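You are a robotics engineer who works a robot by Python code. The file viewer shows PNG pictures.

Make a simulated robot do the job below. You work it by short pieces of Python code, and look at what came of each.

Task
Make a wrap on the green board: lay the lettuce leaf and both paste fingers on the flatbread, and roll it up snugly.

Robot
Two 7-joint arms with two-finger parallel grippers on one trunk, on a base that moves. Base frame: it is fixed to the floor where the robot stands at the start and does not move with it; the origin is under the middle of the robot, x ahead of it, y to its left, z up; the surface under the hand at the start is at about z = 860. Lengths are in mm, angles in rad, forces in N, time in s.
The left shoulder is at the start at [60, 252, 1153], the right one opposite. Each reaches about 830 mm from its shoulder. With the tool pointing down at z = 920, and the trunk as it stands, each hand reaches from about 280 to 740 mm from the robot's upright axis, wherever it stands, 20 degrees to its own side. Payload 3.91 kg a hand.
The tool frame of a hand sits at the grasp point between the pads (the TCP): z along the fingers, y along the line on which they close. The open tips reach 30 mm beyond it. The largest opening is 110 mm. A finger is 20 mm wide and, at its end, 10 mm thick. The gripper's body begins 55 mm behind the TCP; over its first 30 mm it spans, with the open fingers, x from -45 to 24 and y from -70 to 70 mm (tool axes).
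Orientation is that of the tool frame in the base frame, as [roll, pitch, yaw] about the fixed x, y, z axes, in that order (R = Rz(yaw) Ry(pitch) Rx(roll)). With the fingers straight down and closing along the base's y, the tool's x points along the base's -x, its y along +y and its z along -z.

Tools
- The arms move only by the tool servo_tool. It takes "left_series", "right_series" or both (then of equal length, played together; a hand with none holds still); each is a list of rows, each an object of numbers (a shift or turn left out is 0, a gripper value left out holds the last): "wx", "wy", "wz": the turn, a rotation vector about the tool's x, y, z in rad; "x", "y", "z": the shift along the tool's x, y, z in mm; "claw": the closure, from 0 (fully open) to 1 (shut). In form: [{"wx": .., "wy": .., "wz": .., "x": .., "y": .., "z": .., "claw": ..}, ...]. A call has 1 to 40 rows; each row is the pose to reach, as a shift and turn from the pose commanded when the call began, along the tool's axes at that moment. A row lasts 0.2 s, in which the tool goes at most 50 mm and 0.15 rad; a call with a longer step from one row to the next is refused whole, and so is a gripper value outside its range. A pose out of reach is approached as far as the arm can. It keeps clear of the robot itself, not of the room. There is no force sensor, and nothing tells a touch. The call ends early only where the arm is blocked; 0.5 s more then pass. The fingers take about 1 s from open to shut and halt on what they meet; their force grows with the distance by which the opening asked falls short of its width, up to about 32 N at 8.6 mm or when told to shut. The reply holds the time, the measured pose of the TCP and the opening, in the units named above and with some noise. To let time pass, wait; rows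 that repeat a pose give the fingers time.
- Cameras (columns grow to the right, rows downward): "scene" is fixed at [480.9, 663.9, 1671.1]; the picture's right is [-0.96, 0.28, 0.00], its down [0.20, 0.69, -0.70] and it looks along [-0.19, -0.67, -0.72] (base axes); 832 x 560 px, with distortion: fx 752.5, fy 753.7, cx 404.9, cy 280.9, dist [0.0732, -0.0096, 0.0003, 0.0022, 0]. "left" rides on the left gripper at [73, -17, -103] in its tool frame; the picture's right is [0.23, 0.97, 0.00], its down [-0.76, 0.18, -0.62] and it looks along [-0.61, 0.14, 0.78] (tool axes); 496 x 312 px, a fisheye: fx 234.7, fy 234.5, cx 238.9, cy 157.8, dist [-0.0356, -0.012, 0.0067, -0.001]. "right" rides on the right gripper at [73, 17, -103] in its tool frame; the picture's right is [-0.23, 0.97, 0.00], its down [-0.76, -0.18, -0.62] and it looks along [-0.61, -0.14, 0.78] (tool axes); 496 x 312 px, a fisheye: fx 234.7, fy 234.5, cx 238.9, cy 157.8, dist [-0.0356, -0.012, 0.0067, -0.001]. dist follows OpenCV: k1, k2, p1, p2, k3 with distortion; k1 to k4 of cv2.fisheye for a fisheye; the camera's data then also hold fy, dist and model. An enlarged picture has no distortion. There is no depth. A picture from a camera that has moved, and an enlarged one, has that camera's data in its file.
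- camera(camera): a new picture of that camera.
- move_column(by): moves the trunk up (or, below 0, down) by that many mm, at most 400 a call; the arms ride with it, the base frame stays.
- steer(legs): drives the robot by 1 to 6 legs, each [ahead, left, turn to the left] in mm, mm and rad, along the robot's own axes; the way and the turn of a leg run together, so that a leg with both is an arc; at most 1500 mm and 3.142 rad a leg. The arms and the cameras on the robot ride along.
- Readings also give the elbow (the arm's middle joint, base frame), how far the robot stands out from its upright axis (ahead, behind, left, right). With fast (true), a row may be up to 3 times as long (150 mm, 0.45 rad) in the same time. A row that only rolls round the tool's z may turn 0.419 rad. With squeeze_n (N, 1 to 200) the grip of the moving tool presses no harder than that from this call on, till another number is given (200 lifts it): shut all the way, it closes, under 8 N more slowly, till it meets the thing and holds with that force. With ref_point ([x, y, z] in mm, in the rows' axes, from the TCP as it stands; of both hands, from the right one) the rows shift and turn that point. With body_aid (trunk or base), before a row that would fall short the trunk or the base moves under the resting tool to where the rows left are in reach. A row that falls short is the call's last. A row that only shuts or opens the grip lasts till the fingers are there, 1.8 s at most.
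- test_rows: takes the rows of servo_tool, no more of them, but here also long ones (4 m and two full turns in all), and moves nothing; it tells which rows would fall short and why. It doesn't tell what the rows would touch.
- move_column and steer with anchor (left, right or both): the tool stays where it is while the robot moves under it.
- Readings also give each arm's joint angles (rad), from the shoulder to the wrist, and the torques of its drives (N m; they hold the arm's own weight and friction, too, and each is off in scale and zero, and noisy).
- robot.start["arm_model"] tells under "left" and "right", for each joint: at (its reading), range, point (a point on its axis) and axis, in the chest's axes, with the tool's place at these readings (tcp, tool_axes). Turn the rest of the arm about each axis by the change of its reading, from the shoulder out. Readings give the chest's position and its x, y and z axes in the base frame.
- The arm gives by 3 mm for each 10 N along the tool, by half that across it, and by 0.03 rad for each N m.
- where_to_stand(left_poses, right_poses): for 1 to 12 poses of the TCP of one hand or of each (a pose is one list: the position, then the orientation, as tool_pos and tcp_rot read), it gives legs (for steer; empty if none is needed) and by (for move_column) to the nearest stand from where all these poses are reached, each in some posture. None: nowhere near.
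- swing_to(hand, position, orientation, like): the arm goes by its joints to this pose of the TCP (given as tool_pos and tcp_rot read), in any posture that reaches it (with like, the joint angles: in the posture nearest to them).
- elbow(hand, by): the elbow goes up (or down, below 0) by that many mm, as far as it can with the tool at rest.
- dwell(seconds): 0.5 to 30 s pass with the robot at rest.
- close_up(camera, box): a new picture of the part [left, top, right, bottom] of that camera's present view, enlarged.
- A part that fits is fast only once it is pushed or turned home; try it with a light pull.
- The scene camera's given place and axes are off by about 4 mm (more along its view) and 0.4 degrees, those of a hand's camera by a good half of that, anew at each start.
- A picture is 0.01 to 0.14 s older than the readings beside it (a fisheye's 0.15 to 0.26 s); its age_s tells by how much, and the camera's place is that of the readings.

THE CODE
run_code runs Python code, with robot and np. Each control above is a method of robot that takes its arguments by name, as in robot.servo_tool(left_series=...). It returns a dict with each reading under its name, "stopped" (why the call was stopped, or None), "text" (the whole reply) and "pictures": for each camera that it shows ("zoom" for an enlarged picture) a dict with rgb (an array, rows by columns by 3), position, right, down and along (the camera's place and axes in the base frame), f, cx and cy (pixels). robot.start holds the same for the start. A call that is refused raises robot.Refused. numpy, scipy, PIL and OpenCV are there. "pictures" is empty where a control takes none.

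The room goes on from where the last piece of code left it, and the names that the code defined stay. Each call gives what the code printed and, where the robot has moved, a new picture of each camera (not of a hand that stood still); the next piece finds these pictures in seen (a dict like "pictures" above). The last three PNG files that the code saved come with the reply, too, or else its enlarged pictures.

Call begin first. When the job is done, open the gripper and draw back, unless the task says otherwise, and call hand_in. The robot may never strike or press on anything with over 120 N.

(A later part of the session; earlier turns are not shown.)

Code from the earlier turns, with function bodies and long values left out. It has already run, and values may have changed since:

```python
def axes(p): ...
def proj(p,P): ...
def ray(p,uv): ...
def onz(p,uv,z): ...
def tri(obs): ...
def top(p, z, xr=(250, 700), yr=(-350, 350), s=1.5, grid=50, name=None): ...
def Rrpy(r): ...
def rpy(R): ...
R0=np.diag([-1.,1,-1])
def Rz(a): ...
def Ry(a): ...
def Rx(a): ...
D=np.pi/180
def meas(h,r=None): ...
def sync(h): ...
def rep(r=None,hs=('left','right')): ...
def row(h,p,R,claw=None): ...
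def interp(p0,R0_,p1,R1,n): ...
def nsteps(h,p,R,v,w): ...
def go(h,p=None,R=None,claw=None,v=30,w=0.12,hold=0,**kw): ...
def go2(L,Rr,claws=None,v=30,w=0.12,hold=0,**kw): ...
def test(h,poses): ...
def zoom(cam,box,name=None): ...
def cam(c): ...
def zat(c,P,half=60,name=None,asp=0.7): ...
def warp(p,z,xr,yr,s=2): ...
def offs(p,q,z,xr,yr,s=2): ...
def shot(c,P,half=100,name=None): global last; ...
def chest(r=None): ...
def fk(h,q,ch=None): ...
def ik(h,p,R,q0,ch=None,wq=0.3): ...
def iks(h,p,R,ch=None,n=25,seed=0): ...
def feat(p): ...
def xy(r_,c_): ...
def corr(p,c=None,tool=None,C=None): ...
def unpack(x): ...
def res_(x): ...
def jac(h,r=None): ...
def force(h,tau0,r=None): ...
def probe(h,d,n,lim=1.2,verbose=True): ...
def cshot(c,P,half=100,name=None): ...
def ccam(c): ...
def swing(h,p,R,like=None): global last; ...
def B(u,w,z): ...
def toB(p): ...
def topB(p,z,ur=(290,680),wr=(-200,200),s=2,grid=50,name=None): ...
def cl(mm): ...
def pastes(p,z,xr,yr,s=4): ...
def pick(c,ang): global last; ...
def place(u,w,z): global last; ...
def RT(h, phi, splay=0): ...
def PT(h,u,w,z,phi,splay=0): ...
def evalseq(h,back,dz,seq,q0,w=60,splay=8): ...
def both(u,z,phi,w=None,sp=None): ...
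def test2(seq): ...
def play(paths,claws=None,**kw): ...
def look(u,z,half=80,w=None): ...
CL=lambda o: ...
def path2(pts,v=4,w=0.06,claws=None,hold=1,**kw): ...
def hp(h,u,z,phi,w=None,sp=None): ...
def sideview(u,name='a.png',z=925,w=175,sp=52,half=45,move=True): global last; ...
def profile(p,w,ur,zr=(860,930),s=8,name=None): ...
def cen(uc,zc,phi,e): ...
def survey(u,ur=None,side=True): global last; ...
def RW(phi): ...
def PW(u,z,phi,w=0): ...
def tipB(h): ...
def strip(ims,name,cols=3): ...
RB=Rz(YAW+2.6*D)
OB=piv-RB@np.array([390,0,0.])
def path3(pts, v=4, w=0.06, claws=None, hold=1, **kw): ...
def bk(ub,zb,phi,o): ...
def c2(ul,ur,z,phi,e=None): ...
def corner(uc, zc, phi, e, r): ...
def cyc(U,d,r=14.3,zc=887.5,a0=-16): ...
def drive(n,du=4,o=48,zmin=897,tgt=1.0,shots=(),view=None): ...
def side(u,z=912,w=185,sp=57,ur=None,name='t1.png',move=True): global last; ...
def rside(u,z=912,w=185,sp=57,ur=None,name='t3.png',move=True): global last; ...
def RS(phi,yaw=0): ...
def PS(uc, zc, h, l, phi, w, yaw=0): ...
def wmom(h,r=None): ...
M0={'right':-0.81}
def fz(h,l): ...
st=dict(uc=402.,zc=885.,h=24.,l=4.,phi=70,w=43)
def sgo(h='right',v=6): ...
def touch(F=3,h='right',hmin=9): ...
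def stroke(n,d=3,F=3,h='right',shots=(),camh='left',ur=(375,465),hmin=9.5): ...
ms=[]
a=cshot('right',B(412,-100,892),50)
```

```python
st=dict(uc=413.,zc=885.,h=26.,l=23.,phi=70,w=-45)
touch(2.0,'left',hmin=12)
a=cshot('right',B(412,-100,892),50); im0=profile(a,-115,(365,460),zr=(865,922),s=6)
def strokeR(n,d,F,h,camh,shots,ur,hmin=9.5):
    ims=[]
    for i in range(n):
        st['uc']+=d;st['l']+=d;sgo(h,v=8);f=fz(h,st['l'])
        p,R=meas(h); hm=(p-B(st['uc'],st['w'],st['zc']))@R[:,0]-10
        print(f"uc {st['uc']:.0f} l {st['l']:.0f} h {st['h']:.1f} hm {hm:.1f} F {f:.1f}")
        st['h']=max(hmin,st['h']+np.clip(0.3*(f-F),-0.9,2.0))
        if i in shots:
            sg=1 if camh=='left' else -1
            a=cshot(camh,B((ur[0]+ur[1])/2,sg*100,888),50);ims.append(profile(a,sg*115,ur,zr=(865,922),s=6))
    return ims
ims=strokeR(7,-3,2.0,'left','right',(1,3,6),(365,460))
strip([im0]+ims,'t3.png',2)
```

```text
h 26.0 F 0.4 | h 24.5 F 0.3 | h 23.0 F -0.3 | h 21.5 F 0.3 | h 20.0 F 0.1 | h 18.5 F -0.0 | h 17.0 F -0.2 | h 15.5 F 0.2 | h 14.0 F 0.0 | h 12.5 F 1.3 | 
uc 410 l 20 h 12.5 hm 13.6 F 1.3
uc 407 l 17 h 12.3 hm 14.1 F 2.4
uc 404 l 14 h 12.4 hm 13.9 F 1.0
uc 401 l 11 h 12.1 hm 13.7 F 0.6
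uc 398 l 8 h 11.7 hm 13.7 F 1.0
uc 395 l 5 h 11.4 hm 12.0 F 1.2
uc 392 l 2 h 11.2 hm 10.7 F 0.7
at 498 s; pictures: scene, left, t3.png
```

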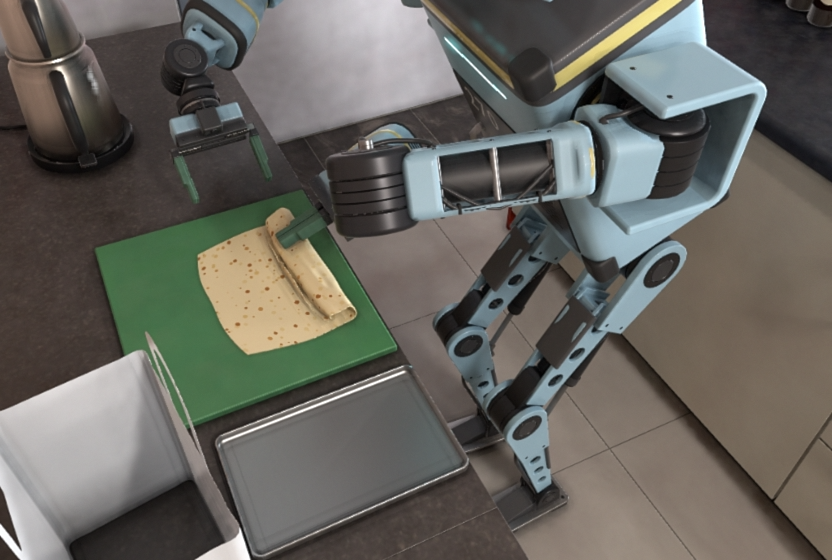

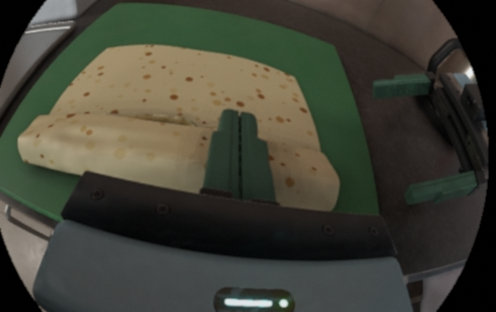

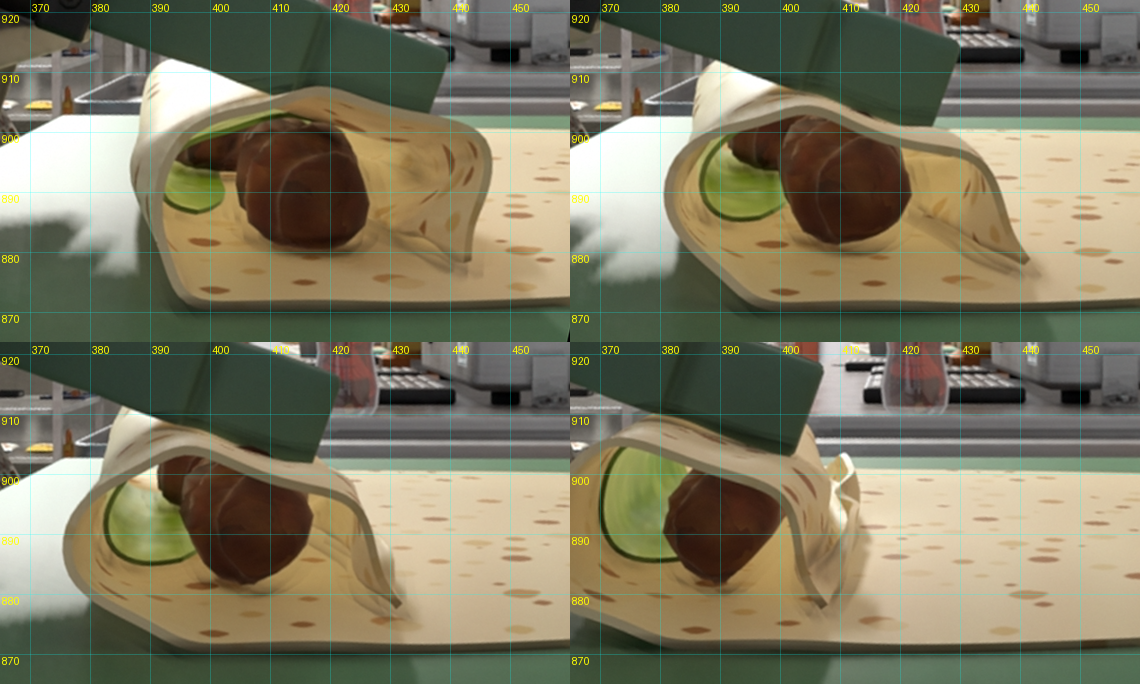

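```python
st['uc']-=2;st['l']-=1;sgo('left')
st['h']=22;sgo('left',v=3);st['h']=45;sgo('left',v=10)
go('left',*PS(400,960,14,22,45,-10),v=20,w=0.1)
go('right',*hp('right',398,912,0,185,57),v=10,hold=1)
last=robot.dwell(seconds=0.5)
rside(386,move=False,name='t3.png')
a=cshot('scene',B(450,0,880),220)
topB(a,875,ur=(300,600),wr=(-200,200),s=2,name='t2.png')
b=cshot('left',B(410,0,885),130,'t1.png')
```

```text
at 504 s; pictures: scene, right, left, t3.png, t2.png, t1.png
```

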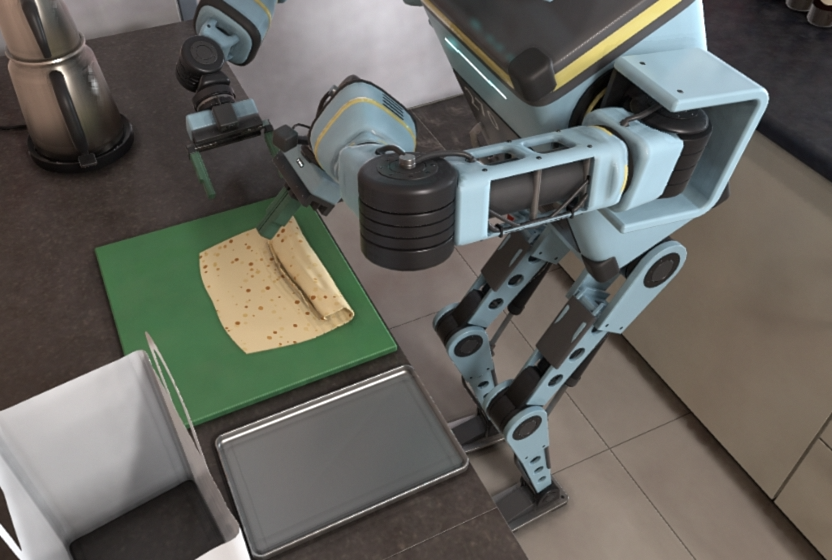

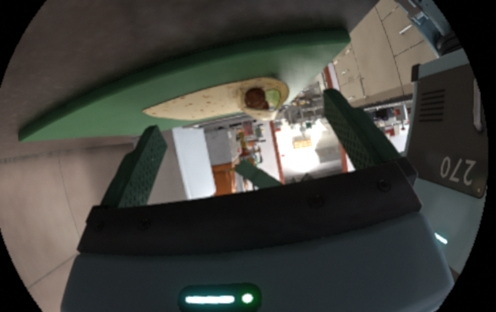

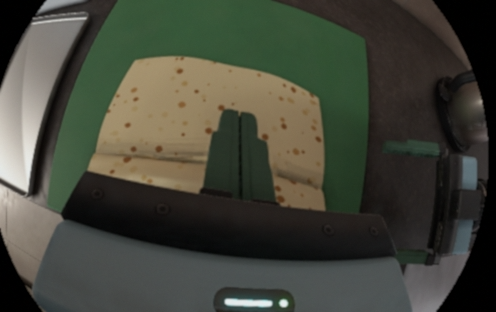

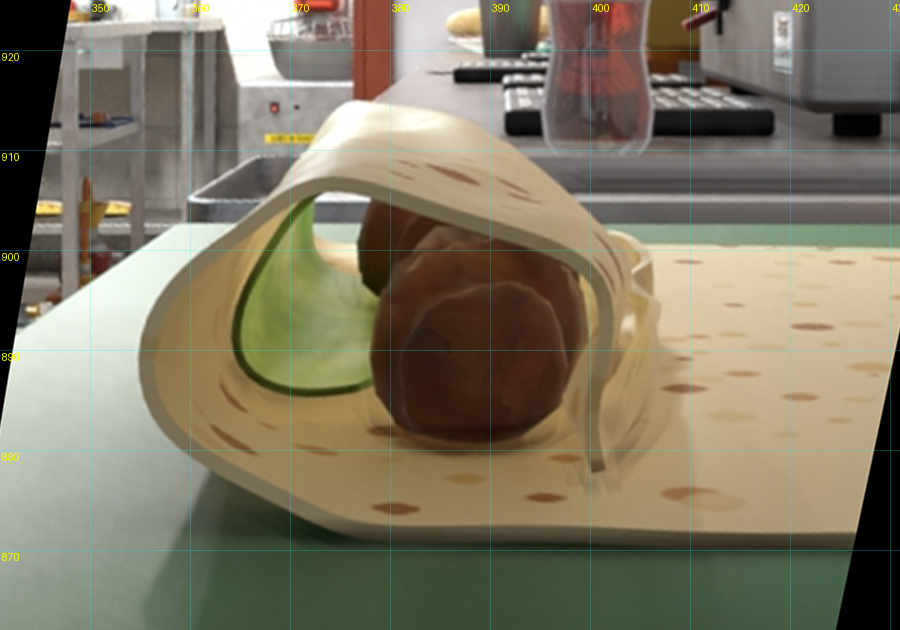

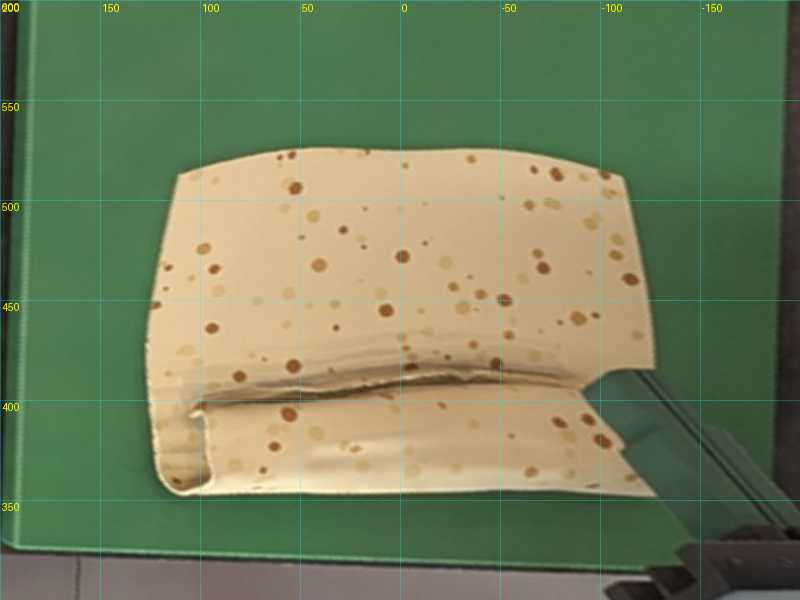

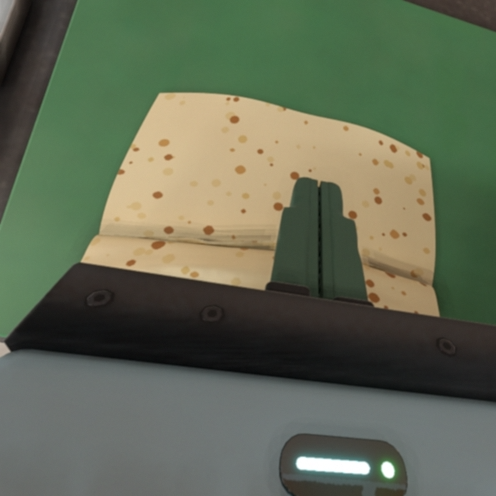

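```python
go('left',*PW(410,1000,0,w=30),v=20,w=0.1)
go('left',*hp('left',400,1000,0,100,10),v=20,w=0.14)
side(386,name='t1.png')
a=cshot('scene',B(395,0,885),110,'t2.png')
rep()
```

```text
left pos [385.3  57.3 928.3] err [ 1.1 -0.4 -0. ] rerr [ 0.004 -0.     0.001] open 109.8 q [ 1.58  1.22 -1.42  1.96  2.26 -0.81 -1.24]
right pos [ 471.2 -354.4  928. ] err [ 0.3 -0.8 -0.3] rerr [-0.002  0.002 -0.003] open 109.6 q [ 1.7   1.14 -1.54  1.84  2.37 -0.9  -1.37]
at 513 s; pictures: scene, left, t1.png, t2.png
```

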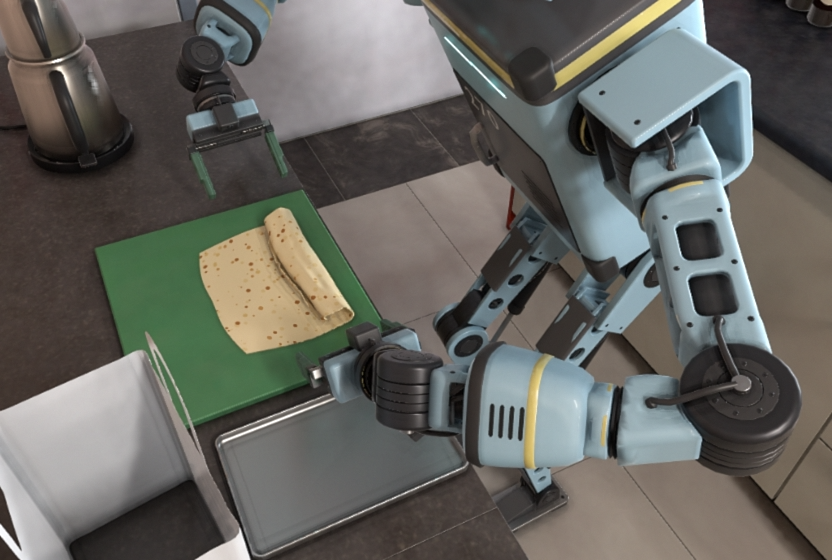

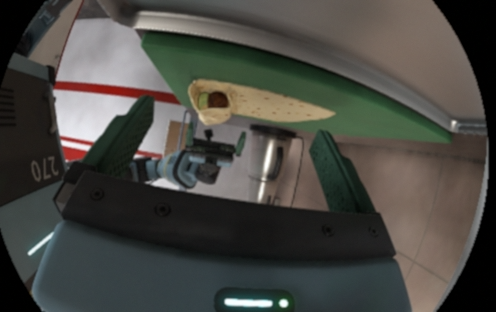

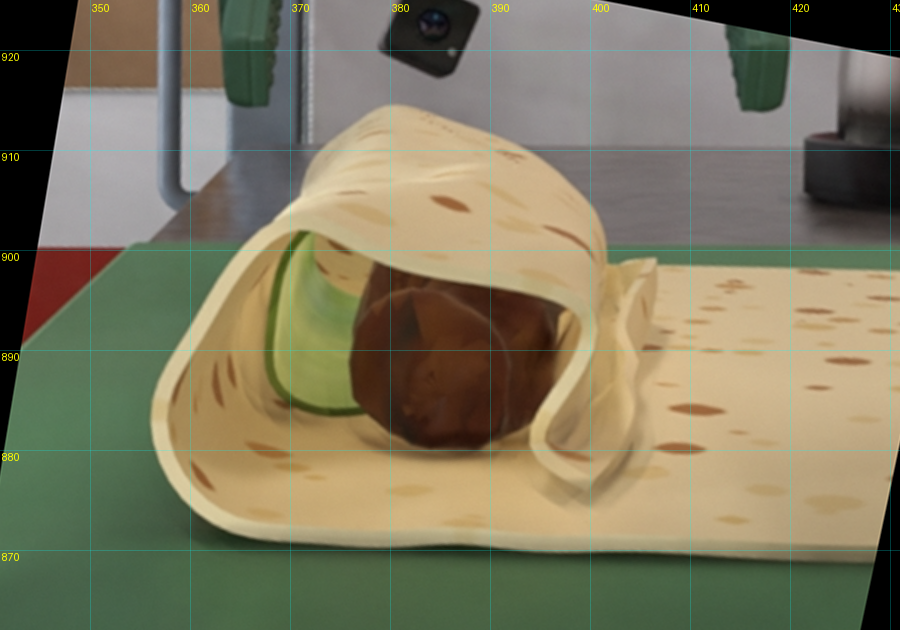

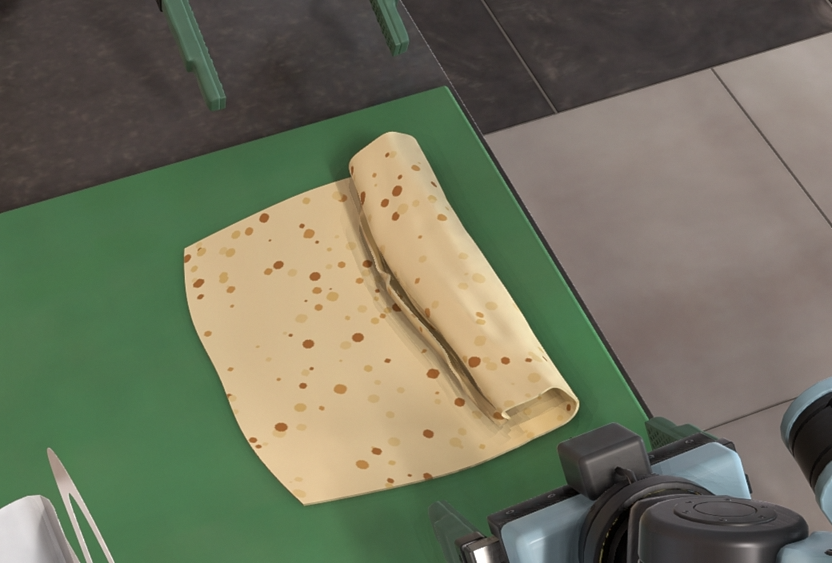

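```python
def spread(ufar,o,zfar=872.5,phi=-7):
    # far finger's outer bottom corner at (ufar,zfar)
    d=o/2+10
    return (ufar-d*np.cos(phi*D), zfar+0.9+d*np.sin(-phi*D), phi)
go2(hp('left',398,965,0,160,25),hp('right',398,965,0,160,25),v=20,w=0.1)
s=spread(452,10)
go2(*both(s[0],935,s[2]),claws={'left':cl(10),'right':cl(10)},v=20,w=0.1,squeeze_n=200,hold=2)
go2(*both(s[0],890,s[2]),v=8,hold=1)
rep()
look(420,885,60)
```

```text
left pos [460.  -89.4 919.4] err [ 1.1  0.2 -0.3] rerr [-0.004 -0.004  0.   ] open 9.3 q [ 2.    0.38 -1.68  1.61  1.7  -1.4  -0.31]
right pos [ 481.8 -188.8  919.4] err [ 2.  -0.1 -0.3] rerr [0.008 0.006 0.   ] open 9.3 q [ 2.1   0.34 -1.82  1.57  1.81 -1.32 -0.44]
at 519 s; pictures: scene, right, left, h.png
```

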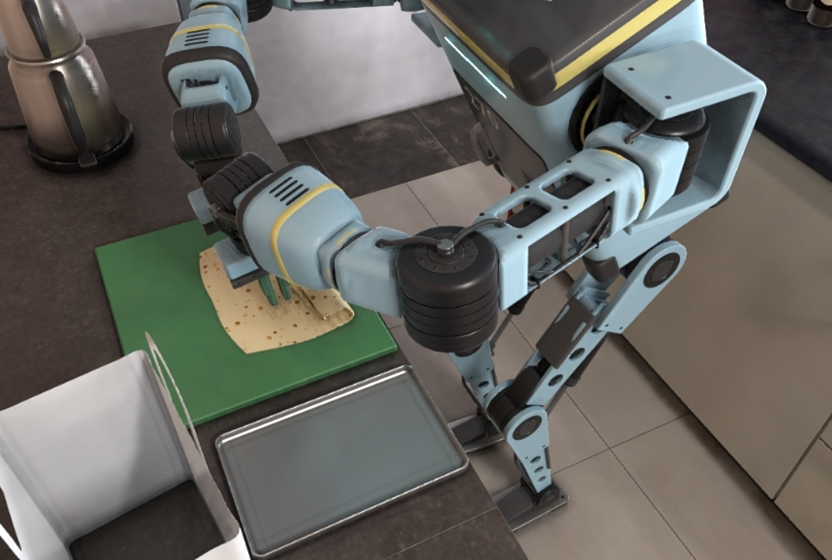

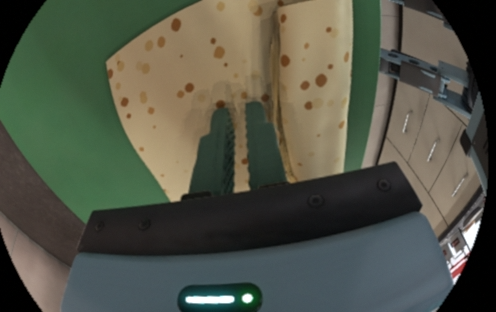

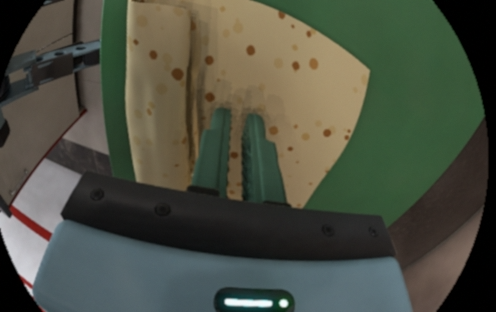

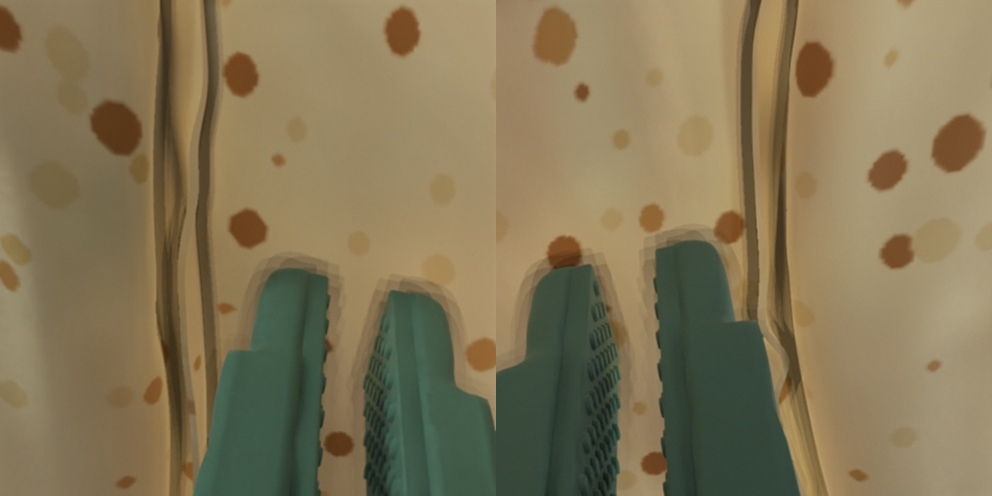

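```python
def spread(ufar,o,zfar=872.3,phi=-7):
    d=o/2+4
    return (ufar-d*np.cos(phi*D), zfar+0.7+d*np.sin(-phi*D), phi)
s=spread(446,10)
path3([(s,s)],v=3)
rep()
for o in (18,26,34,42):
    s=spread(446,o); path3([(s,s,(o,o))],v=2.1,hold=0)
last=robot.dwell(seconds=0.5)
rep(); print(tipB('left'),tipB('right'))
look(400,885,70)
a=cshot('scene',B(400,0,885),150)
topB(a,875,ur=(300,600),wr=(-200,200),s=2,name='t2.png')
```

```text
left pos [459.8 -90.  906.2] err [ 0.9 -0.3  2.4] rerr [-0.002 -0.007  0.   ] open 9.2 q [ 1.98  0.38 -1.69  1.61  1.67 -1.39 -0.31]
right pos [ 480.2 -188.4  905. ] err [0.4 0.3 1.2] rerr [ 0.006  0.    -0.   ] open 9.4 q [ 2.08  0.33 -1.83  1.56  1.79 -1.3  -0.44]
left pos [445.1 -93.4 907.6] err [ 1.8 -0.5  1.9] rerr [ 0.001 -0.005 -0.005] open 42.6 q [ 1.98  0.39 -1.69  1.67  1.66 -1.39 -0.26]
right pos [ 465.9 -191.5  906.6] err [1.7 0.5 0.9] rerr [ 0.007 -0.009 -0.003] open 41.9 q [ 2.1   0.35 -1.85  1.64  1.78 -1.27 -0.38]
[422.94674103  47.18744224 877.9198614 ] [423.24139117 -47.70337542 876.91602293]
at 525 s; pictures: scene, right, left, h.png, t2.png
```

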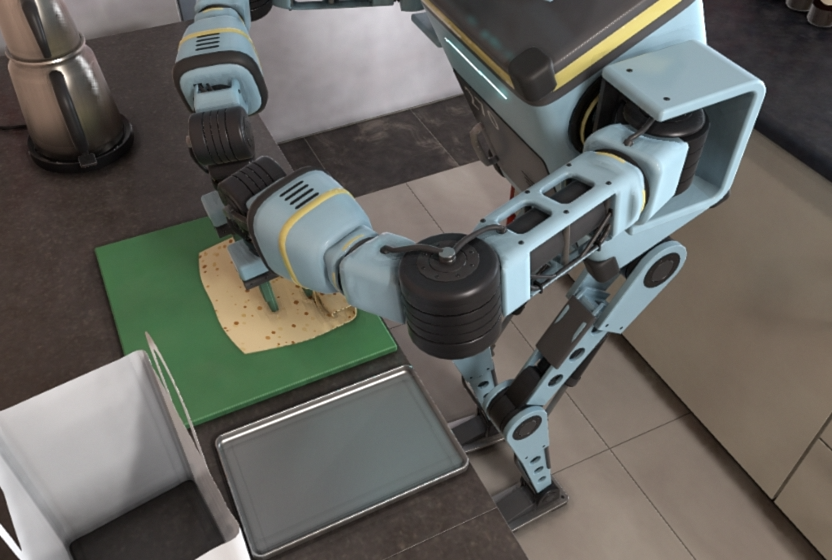

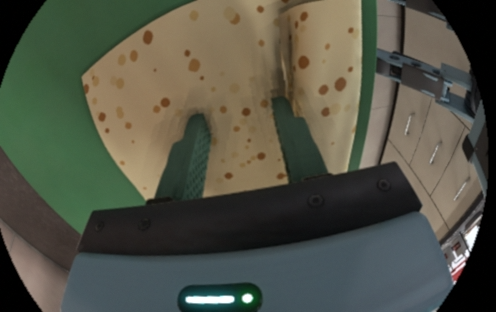

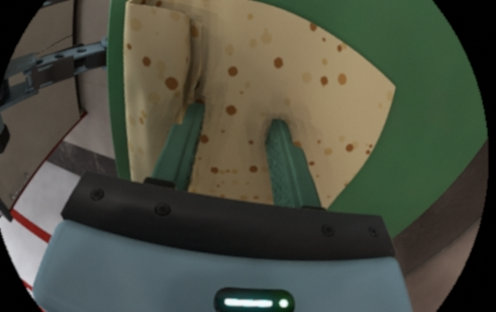

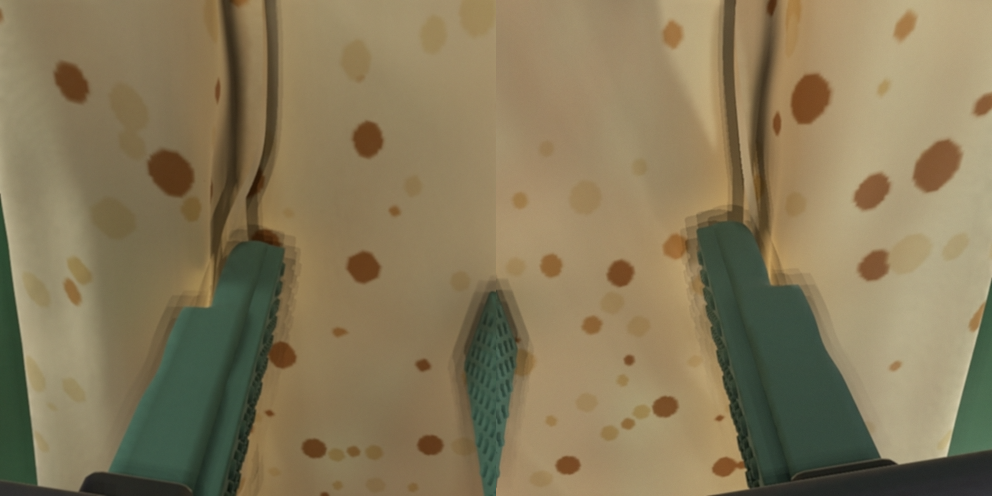

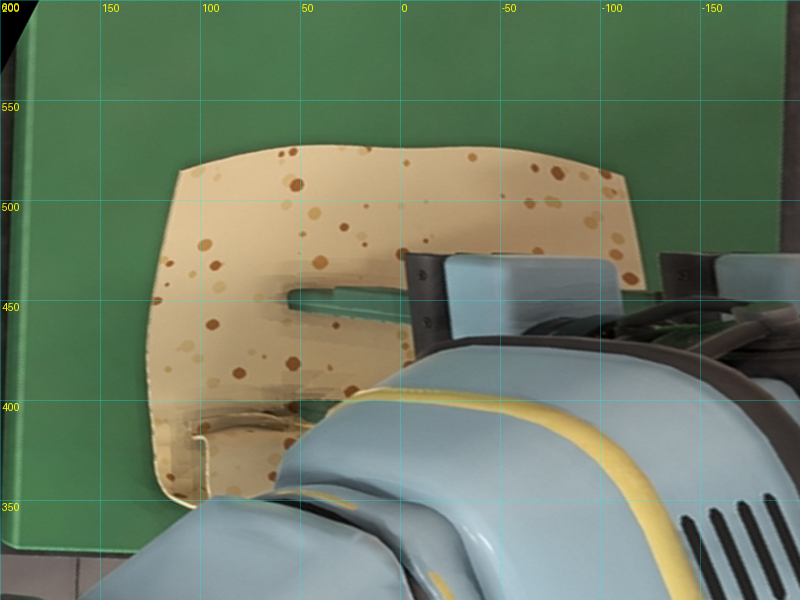

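```python
for o in (51,60):
    s=spread(446,o,zfar=872.8); path3([(s,s,(o,o))],v=2.3,hold=0)
last=robot.dwell(seconds=0.5)
rep(); print(tipB('left'),tipB('right'))
look(375,885,70)
a=cshot('scene',B(400,0,885),150)
topB(a,875,ur=(300,600),wr=(-200,200),s=2,name='t2.png')
cshot('scene',B(365,110,885),45,'t1.png');
```

```text
left pos [435.8 -95.2 908. ] err [ 1.2 -0.4  0.7] rerr [ 0.004 -0.005  0.002] open 59.4 q [ 1.98  0.4  -1.69  1.71  1.66 -1.39 -0.23]
right pos [ 456.4 -192.8  909.2] err [0.9 1.  1.9] rerr [ 0.004 -0.002  0.002] open 60.0 q [ 2.1   0.36 -1.84  1.67  1.78 -1.28 -0.37]
[413.52246403  47.40847536 878.30873645] [413.4545569  -47.09311765 879.53483122]
at 527 s; pictures: scene, right, left, h.png, t2.png, t1.png
```

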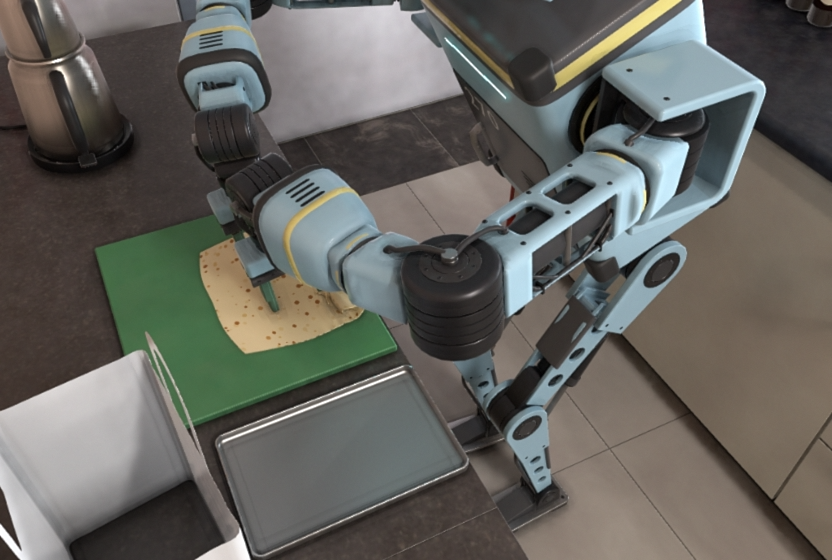

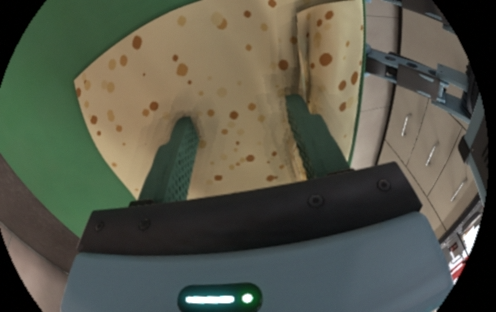

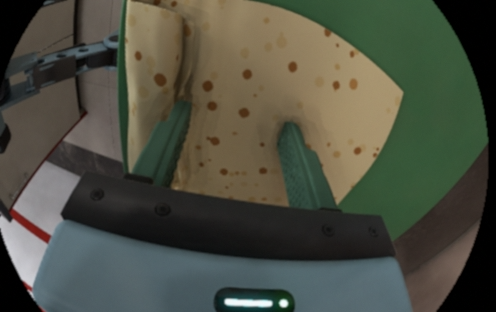

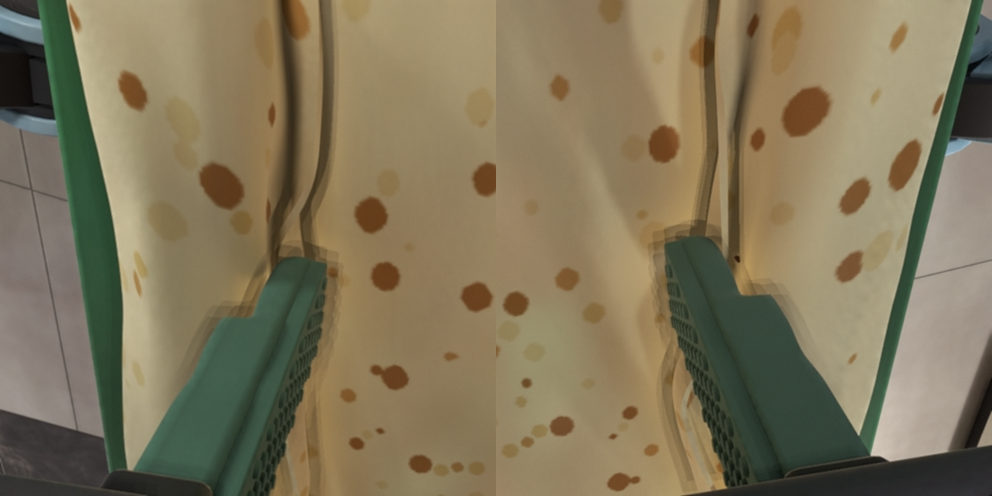

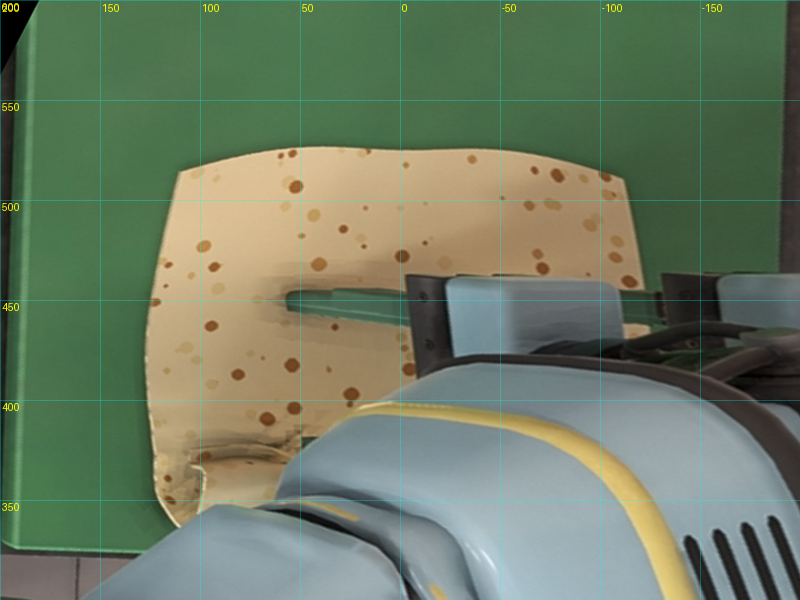

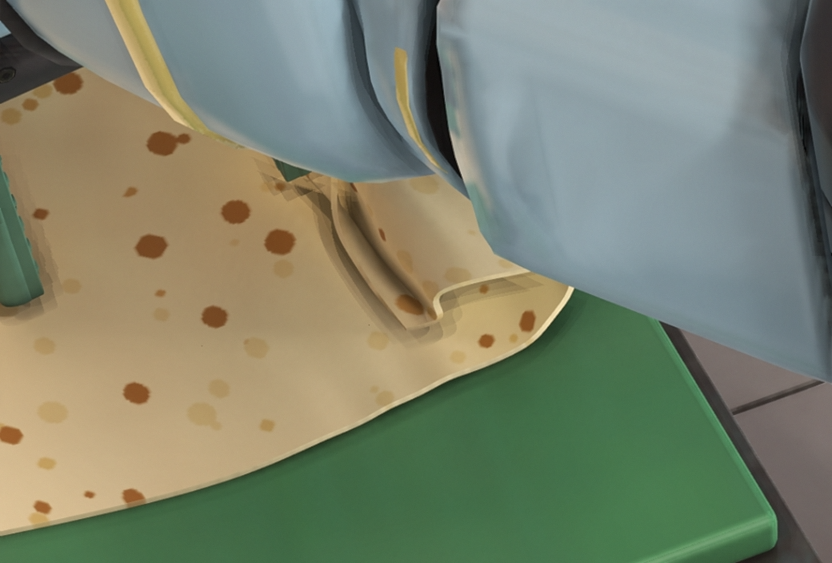

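```python
s=spread(446,60,zfar=872.5); path3([(s,s)],v=2)
s=spread(501,60,zfar=872.5); path3([(s,s)],v=4)
print(tipB('left'),tipB('right'))
s=spread(501,46,zfar=872.8); path3([(s,s,(46,46))],v=2.3)
path2([(s[0]+3,890,-7),(s[0]+3,950,0)],v=10)
go2(hp('left',420,965,0,150,20),hp('right',420,965,0,150,20),claws={'left':0,'right':0},v=20,w=0.1)
go2(hp('left',420,945,0,185,45),hp('right',420,945,0,185,45),v=20,w=0.1)
go2(hp('left',427,912,0,185,57),hp('right',427,912,0,185,57),v=12,w=0.08,hold=1)
last=robot.dwell(seconds=0.5)
strip([side(412,move=False,name=None),rside(412,move=False,name=None)],'t1.png',1)
a=cshot('scene',B(470,0,880),200)
topB(a,875,ur=(340,660),wr=(-200,200),s=2,name='t2.png');
```

```text
[467.72625419  47.56822606 878.31436396] [468.31269912 -46.9456483  880.1530257 ]
at 540 s; pictures: scene, right, left, t1.png, t2.png
```

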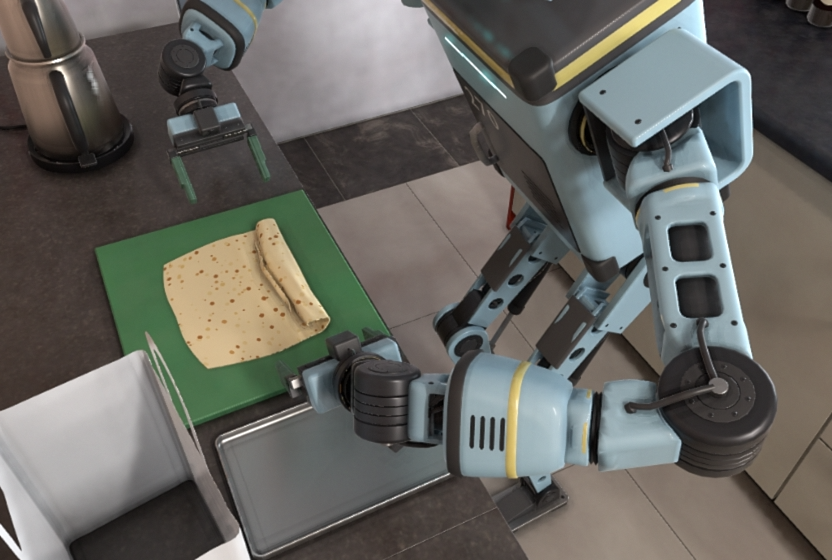

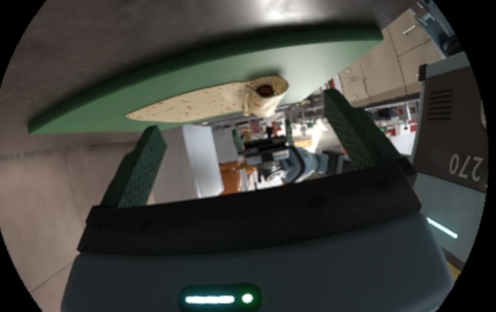

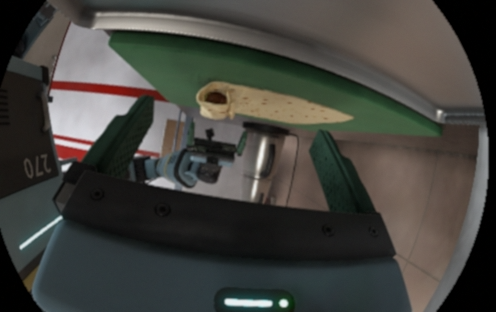

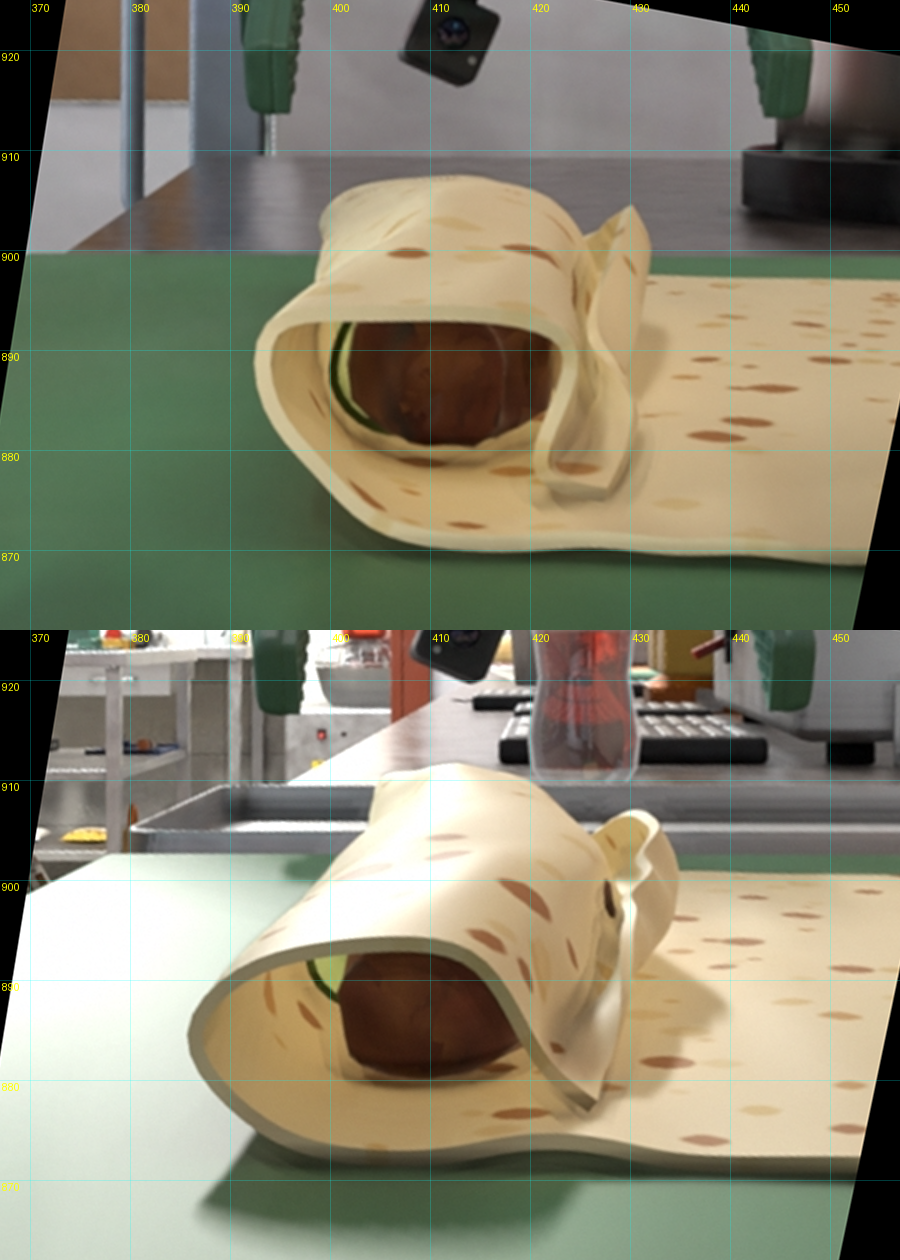

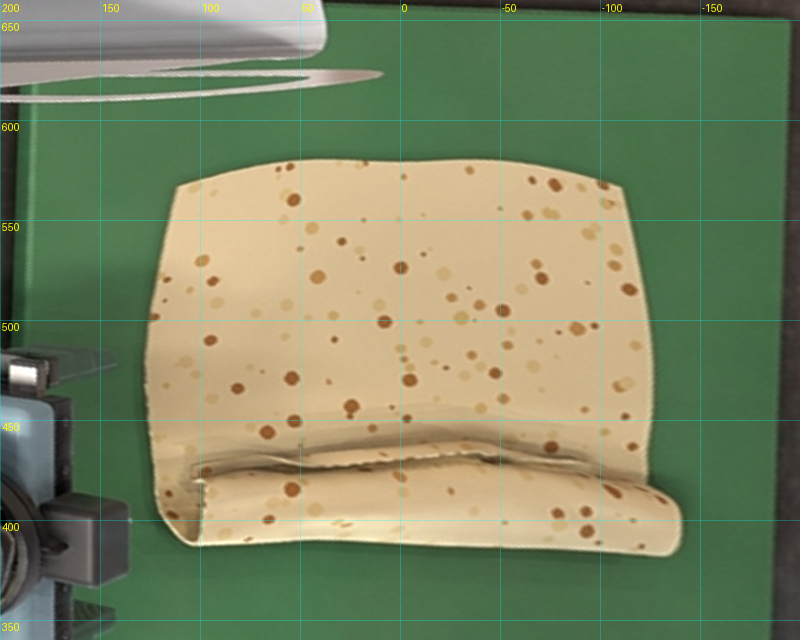

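```python
go2(hp('left',427,965,0,160,25),hp('right',427,965,0,190,25),v=20,w=0.1)
go2(hp('left',440,1000,0,100,5),hp('right',400,1030,0,260,5),v=25,w=0.1)
go('left',*PW(458,940,0,w=0),v=20,w=0.14)
C0=np.array([484.,0.]);C1=np.array([486.,0.])
def towpose(a,z=872.0,d=26):
    c=C0+(C1-C0)*a/180
    R=RB@Rz(a*D)@Rz(np.pi)@R0
    return B(c[0]-d*np.cos(a*D),c[1]-d*np.sin(a*D),z+30),R
print(test('left',[towpose(a) for a in range(0,181,20)]))
print(robot.start['arm_model']['left'].keys() if isinstance(robot.start['arm_model']['left'],dict) else '')
print(robot.start['arm_model']['left'])
rep()
```

```text
every row is in reach
dict_keys(['at', 'range', 'point', 'axis', 'slides', 'tcp', 'tool_axes'])
{'at': [1.11457, 2.18672, -0.20001, 2.13733, 2.27923, -1.73835, 0.35308], 'range': [[-1.15192, 2.96706], [-0.40143, 2.56563], [-2.56563, 2.56563], [0.03491, 2.51327], [-2.86234, 2.86234], [-2.00713, 2.00713], [-3.00197, 3.00197]], 'point': [[20.0, 182.0, 0.0], [20.0, 252.0, 0.0], [-31.8, 333.5, 25.4], [-135.3, 527.1, 108.9], [-63.8, 516.1, 182.0], [96.1, 444.8, 296.0], [119.5, 444.7, 246.2]], 'axis': [[0.0, -1.0, 0.0], [0.4405, 0.0, 0.8978], [0.5186, -0.8163, -0.2545], [0.6306, 0.5661, -0.5308], [-0.7655, 0.3413, -0.5455], [-0.3133, -0.9382, -0.1472], [-0.4265, 0.0005, 0.9045]], 'slides': [False, False, False, False, False, False, False], 'tcp': [177.1, 444.7, 124.1], 'tool_axes': [[-0.9045, 0.0004, -0.4265], [0.0005, 1.0, -0.0003], [0.4265, -0.0005, -0.9045]]}
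left pos [ 487.4 -135.7  971. ] err [ 1.2 -0.1  1. ] rerr [ 0.002  0.002 -0.002] open 109.9 q [ 2.05  0.2  -1.63  1.48  1.62 -1.53 -1.82]
right pos [ 485.3 -405.5 1058. ] err [ 1.7 -0.9 -1.9] rerr [ 0.001  0.004 -0.002] open 109.9 q [ 2.34  0.97 -1.72  1.92  1.85 -1.56 -0.67]
at 546 s; pictures: scene, right, left
```

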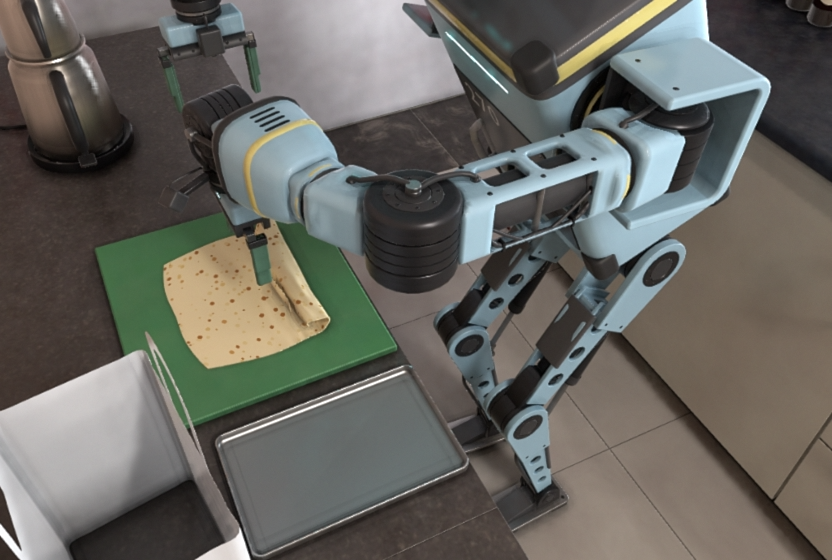

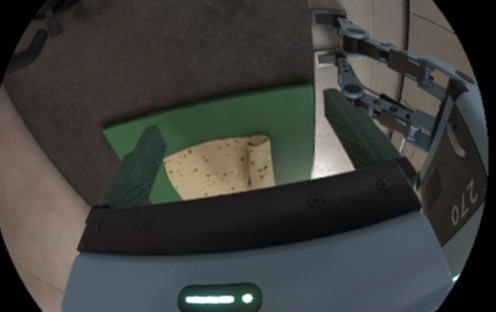

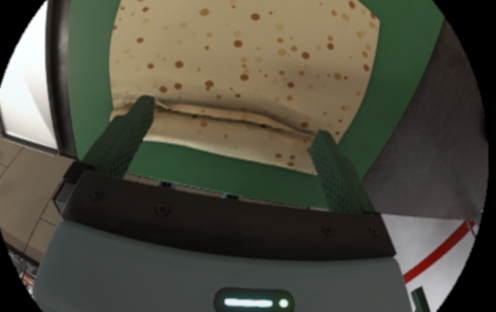

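```python
go('left',*towpose(0,885),v=12)
go('left',*towpose(0,872.2),v=3,hold=1); rep(hs=['left'])
def tow(a0,a1,z=872.2):
    play({'left':[towpose(a,z) for a in np.arange(a0+3,a1+0.1,3)]+[towpose(a1,z)]})
    rep(hs=['left'])
tow(0,30); tow(30,60)
a=cshot('scene',B(480,0,880),220)
topB(a,875,ur=(300,680),wr=(-200,200),s=2,name='t2.png');
```

```text
left pos [ 486.3 -136.6  904.6] err [ 0.1 -1.   2.4] rerr [ 0.001 -0.004 -0.001] open 109.9 q [ 1.97  0.19 -1.7   1.46  1.54 -1.43 -1.82]
left pos [ 493.  -148.3  903.4] err [ 0.3 -0.7  1.2] rerr [ 0.003 -0.003 -0.008] open 109.9 q [ 1.96  0.15 -1.69  1.42  1.54 -1.44 -1.31]
left pos [ 504.5 -155.4  903.1] err [ 0.2 -0.6  0.9] rerr [ 0.     0.001 -0.007] open 109.9 q [ 1.96  0.11 -1.69  1.34  1.55 -1.44 -0.82]
at 554 s; pictures: scene, left, t2.png
```

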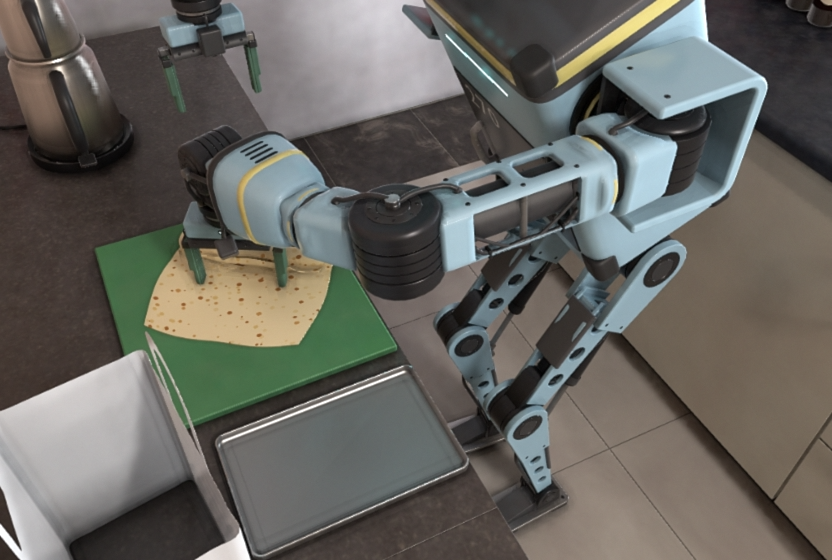

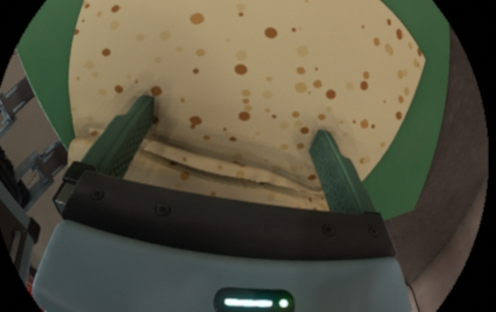

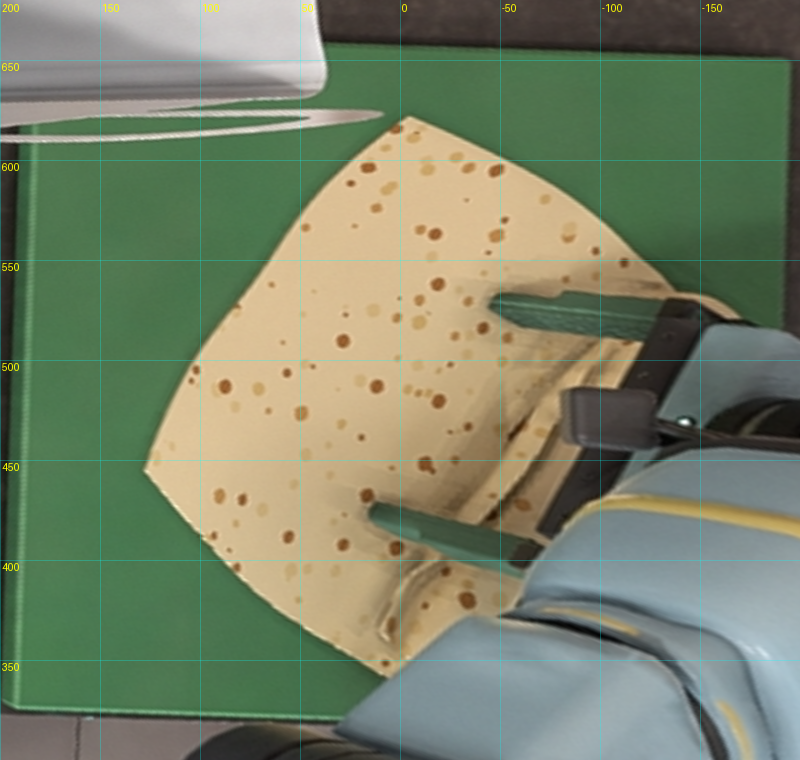

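```python
tow(60,120); tow(120,177); 
a=cshot('scene',B(480,0,880),220)
topB(a,875,ur=(300,680),wr=(-200,200),s=2,name='t2.png');
```

```text
left pos [ 530.2 -149.6  903.2] err [-0.1 -0.3  1. ] rerr [-0.001 -0.002 -0.002] open 110.0 q [ 1.95  0.07 -1.68  1.2   1.56 -1.45  0.13]
left pos [ 539.1 -128.5  903.9] err [-0.2 -2.7  1.7] rerr [ 0.    -0.004 -0.002] open 109.9 q [ 1.96  0.11 -1.68  1.19  1.56 -1.44  1.08]
at 563 s; pictures: scene, left, t2.png
```

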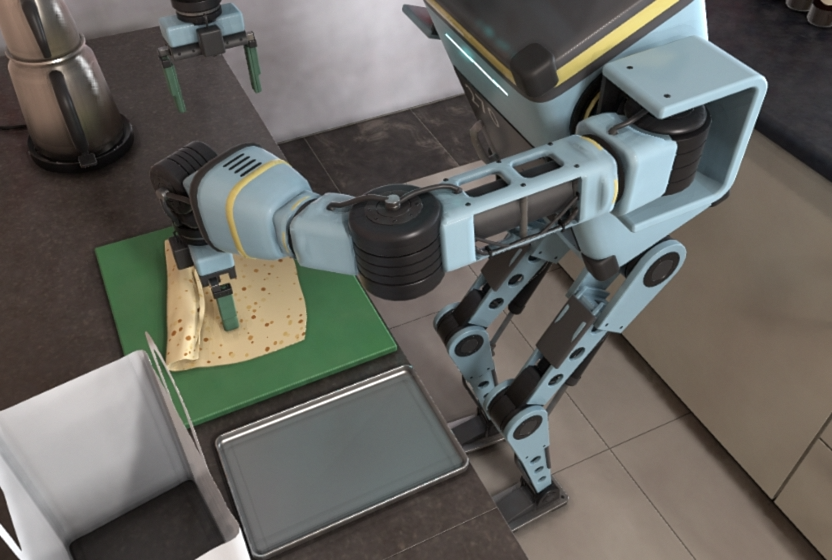

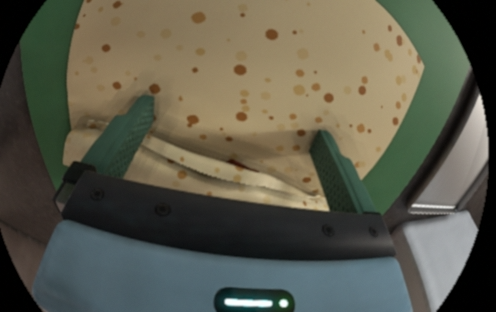

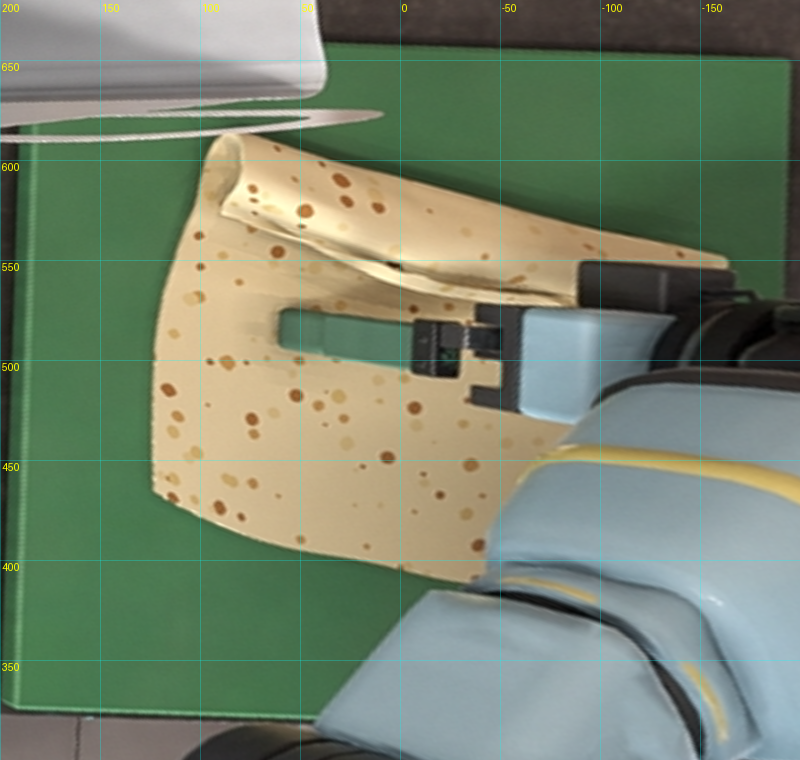

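```python
tow(177,186)
a=cshot('scene',B(480,0,880),220)
topB(a,875,ur=(300,680),wr=(-200,200),s=2,name='t2.png')
cshot('scene',B(548,0,885),40,'t1.png'); cshot('left',B(545,0,885),50,'t3.png');
```

```text
left pos [ 539.4 -124.   904.1] err [ 1.  -2.2  1.9] rerr [ 0.002 -0.01  -0.006] open 109.6 q [ 1.95  0.12 -1.68  1.21  1.55 -1.44  1.24]
at 564 s; pictures: scene, left, t2.png, t1.png, t3.png
```

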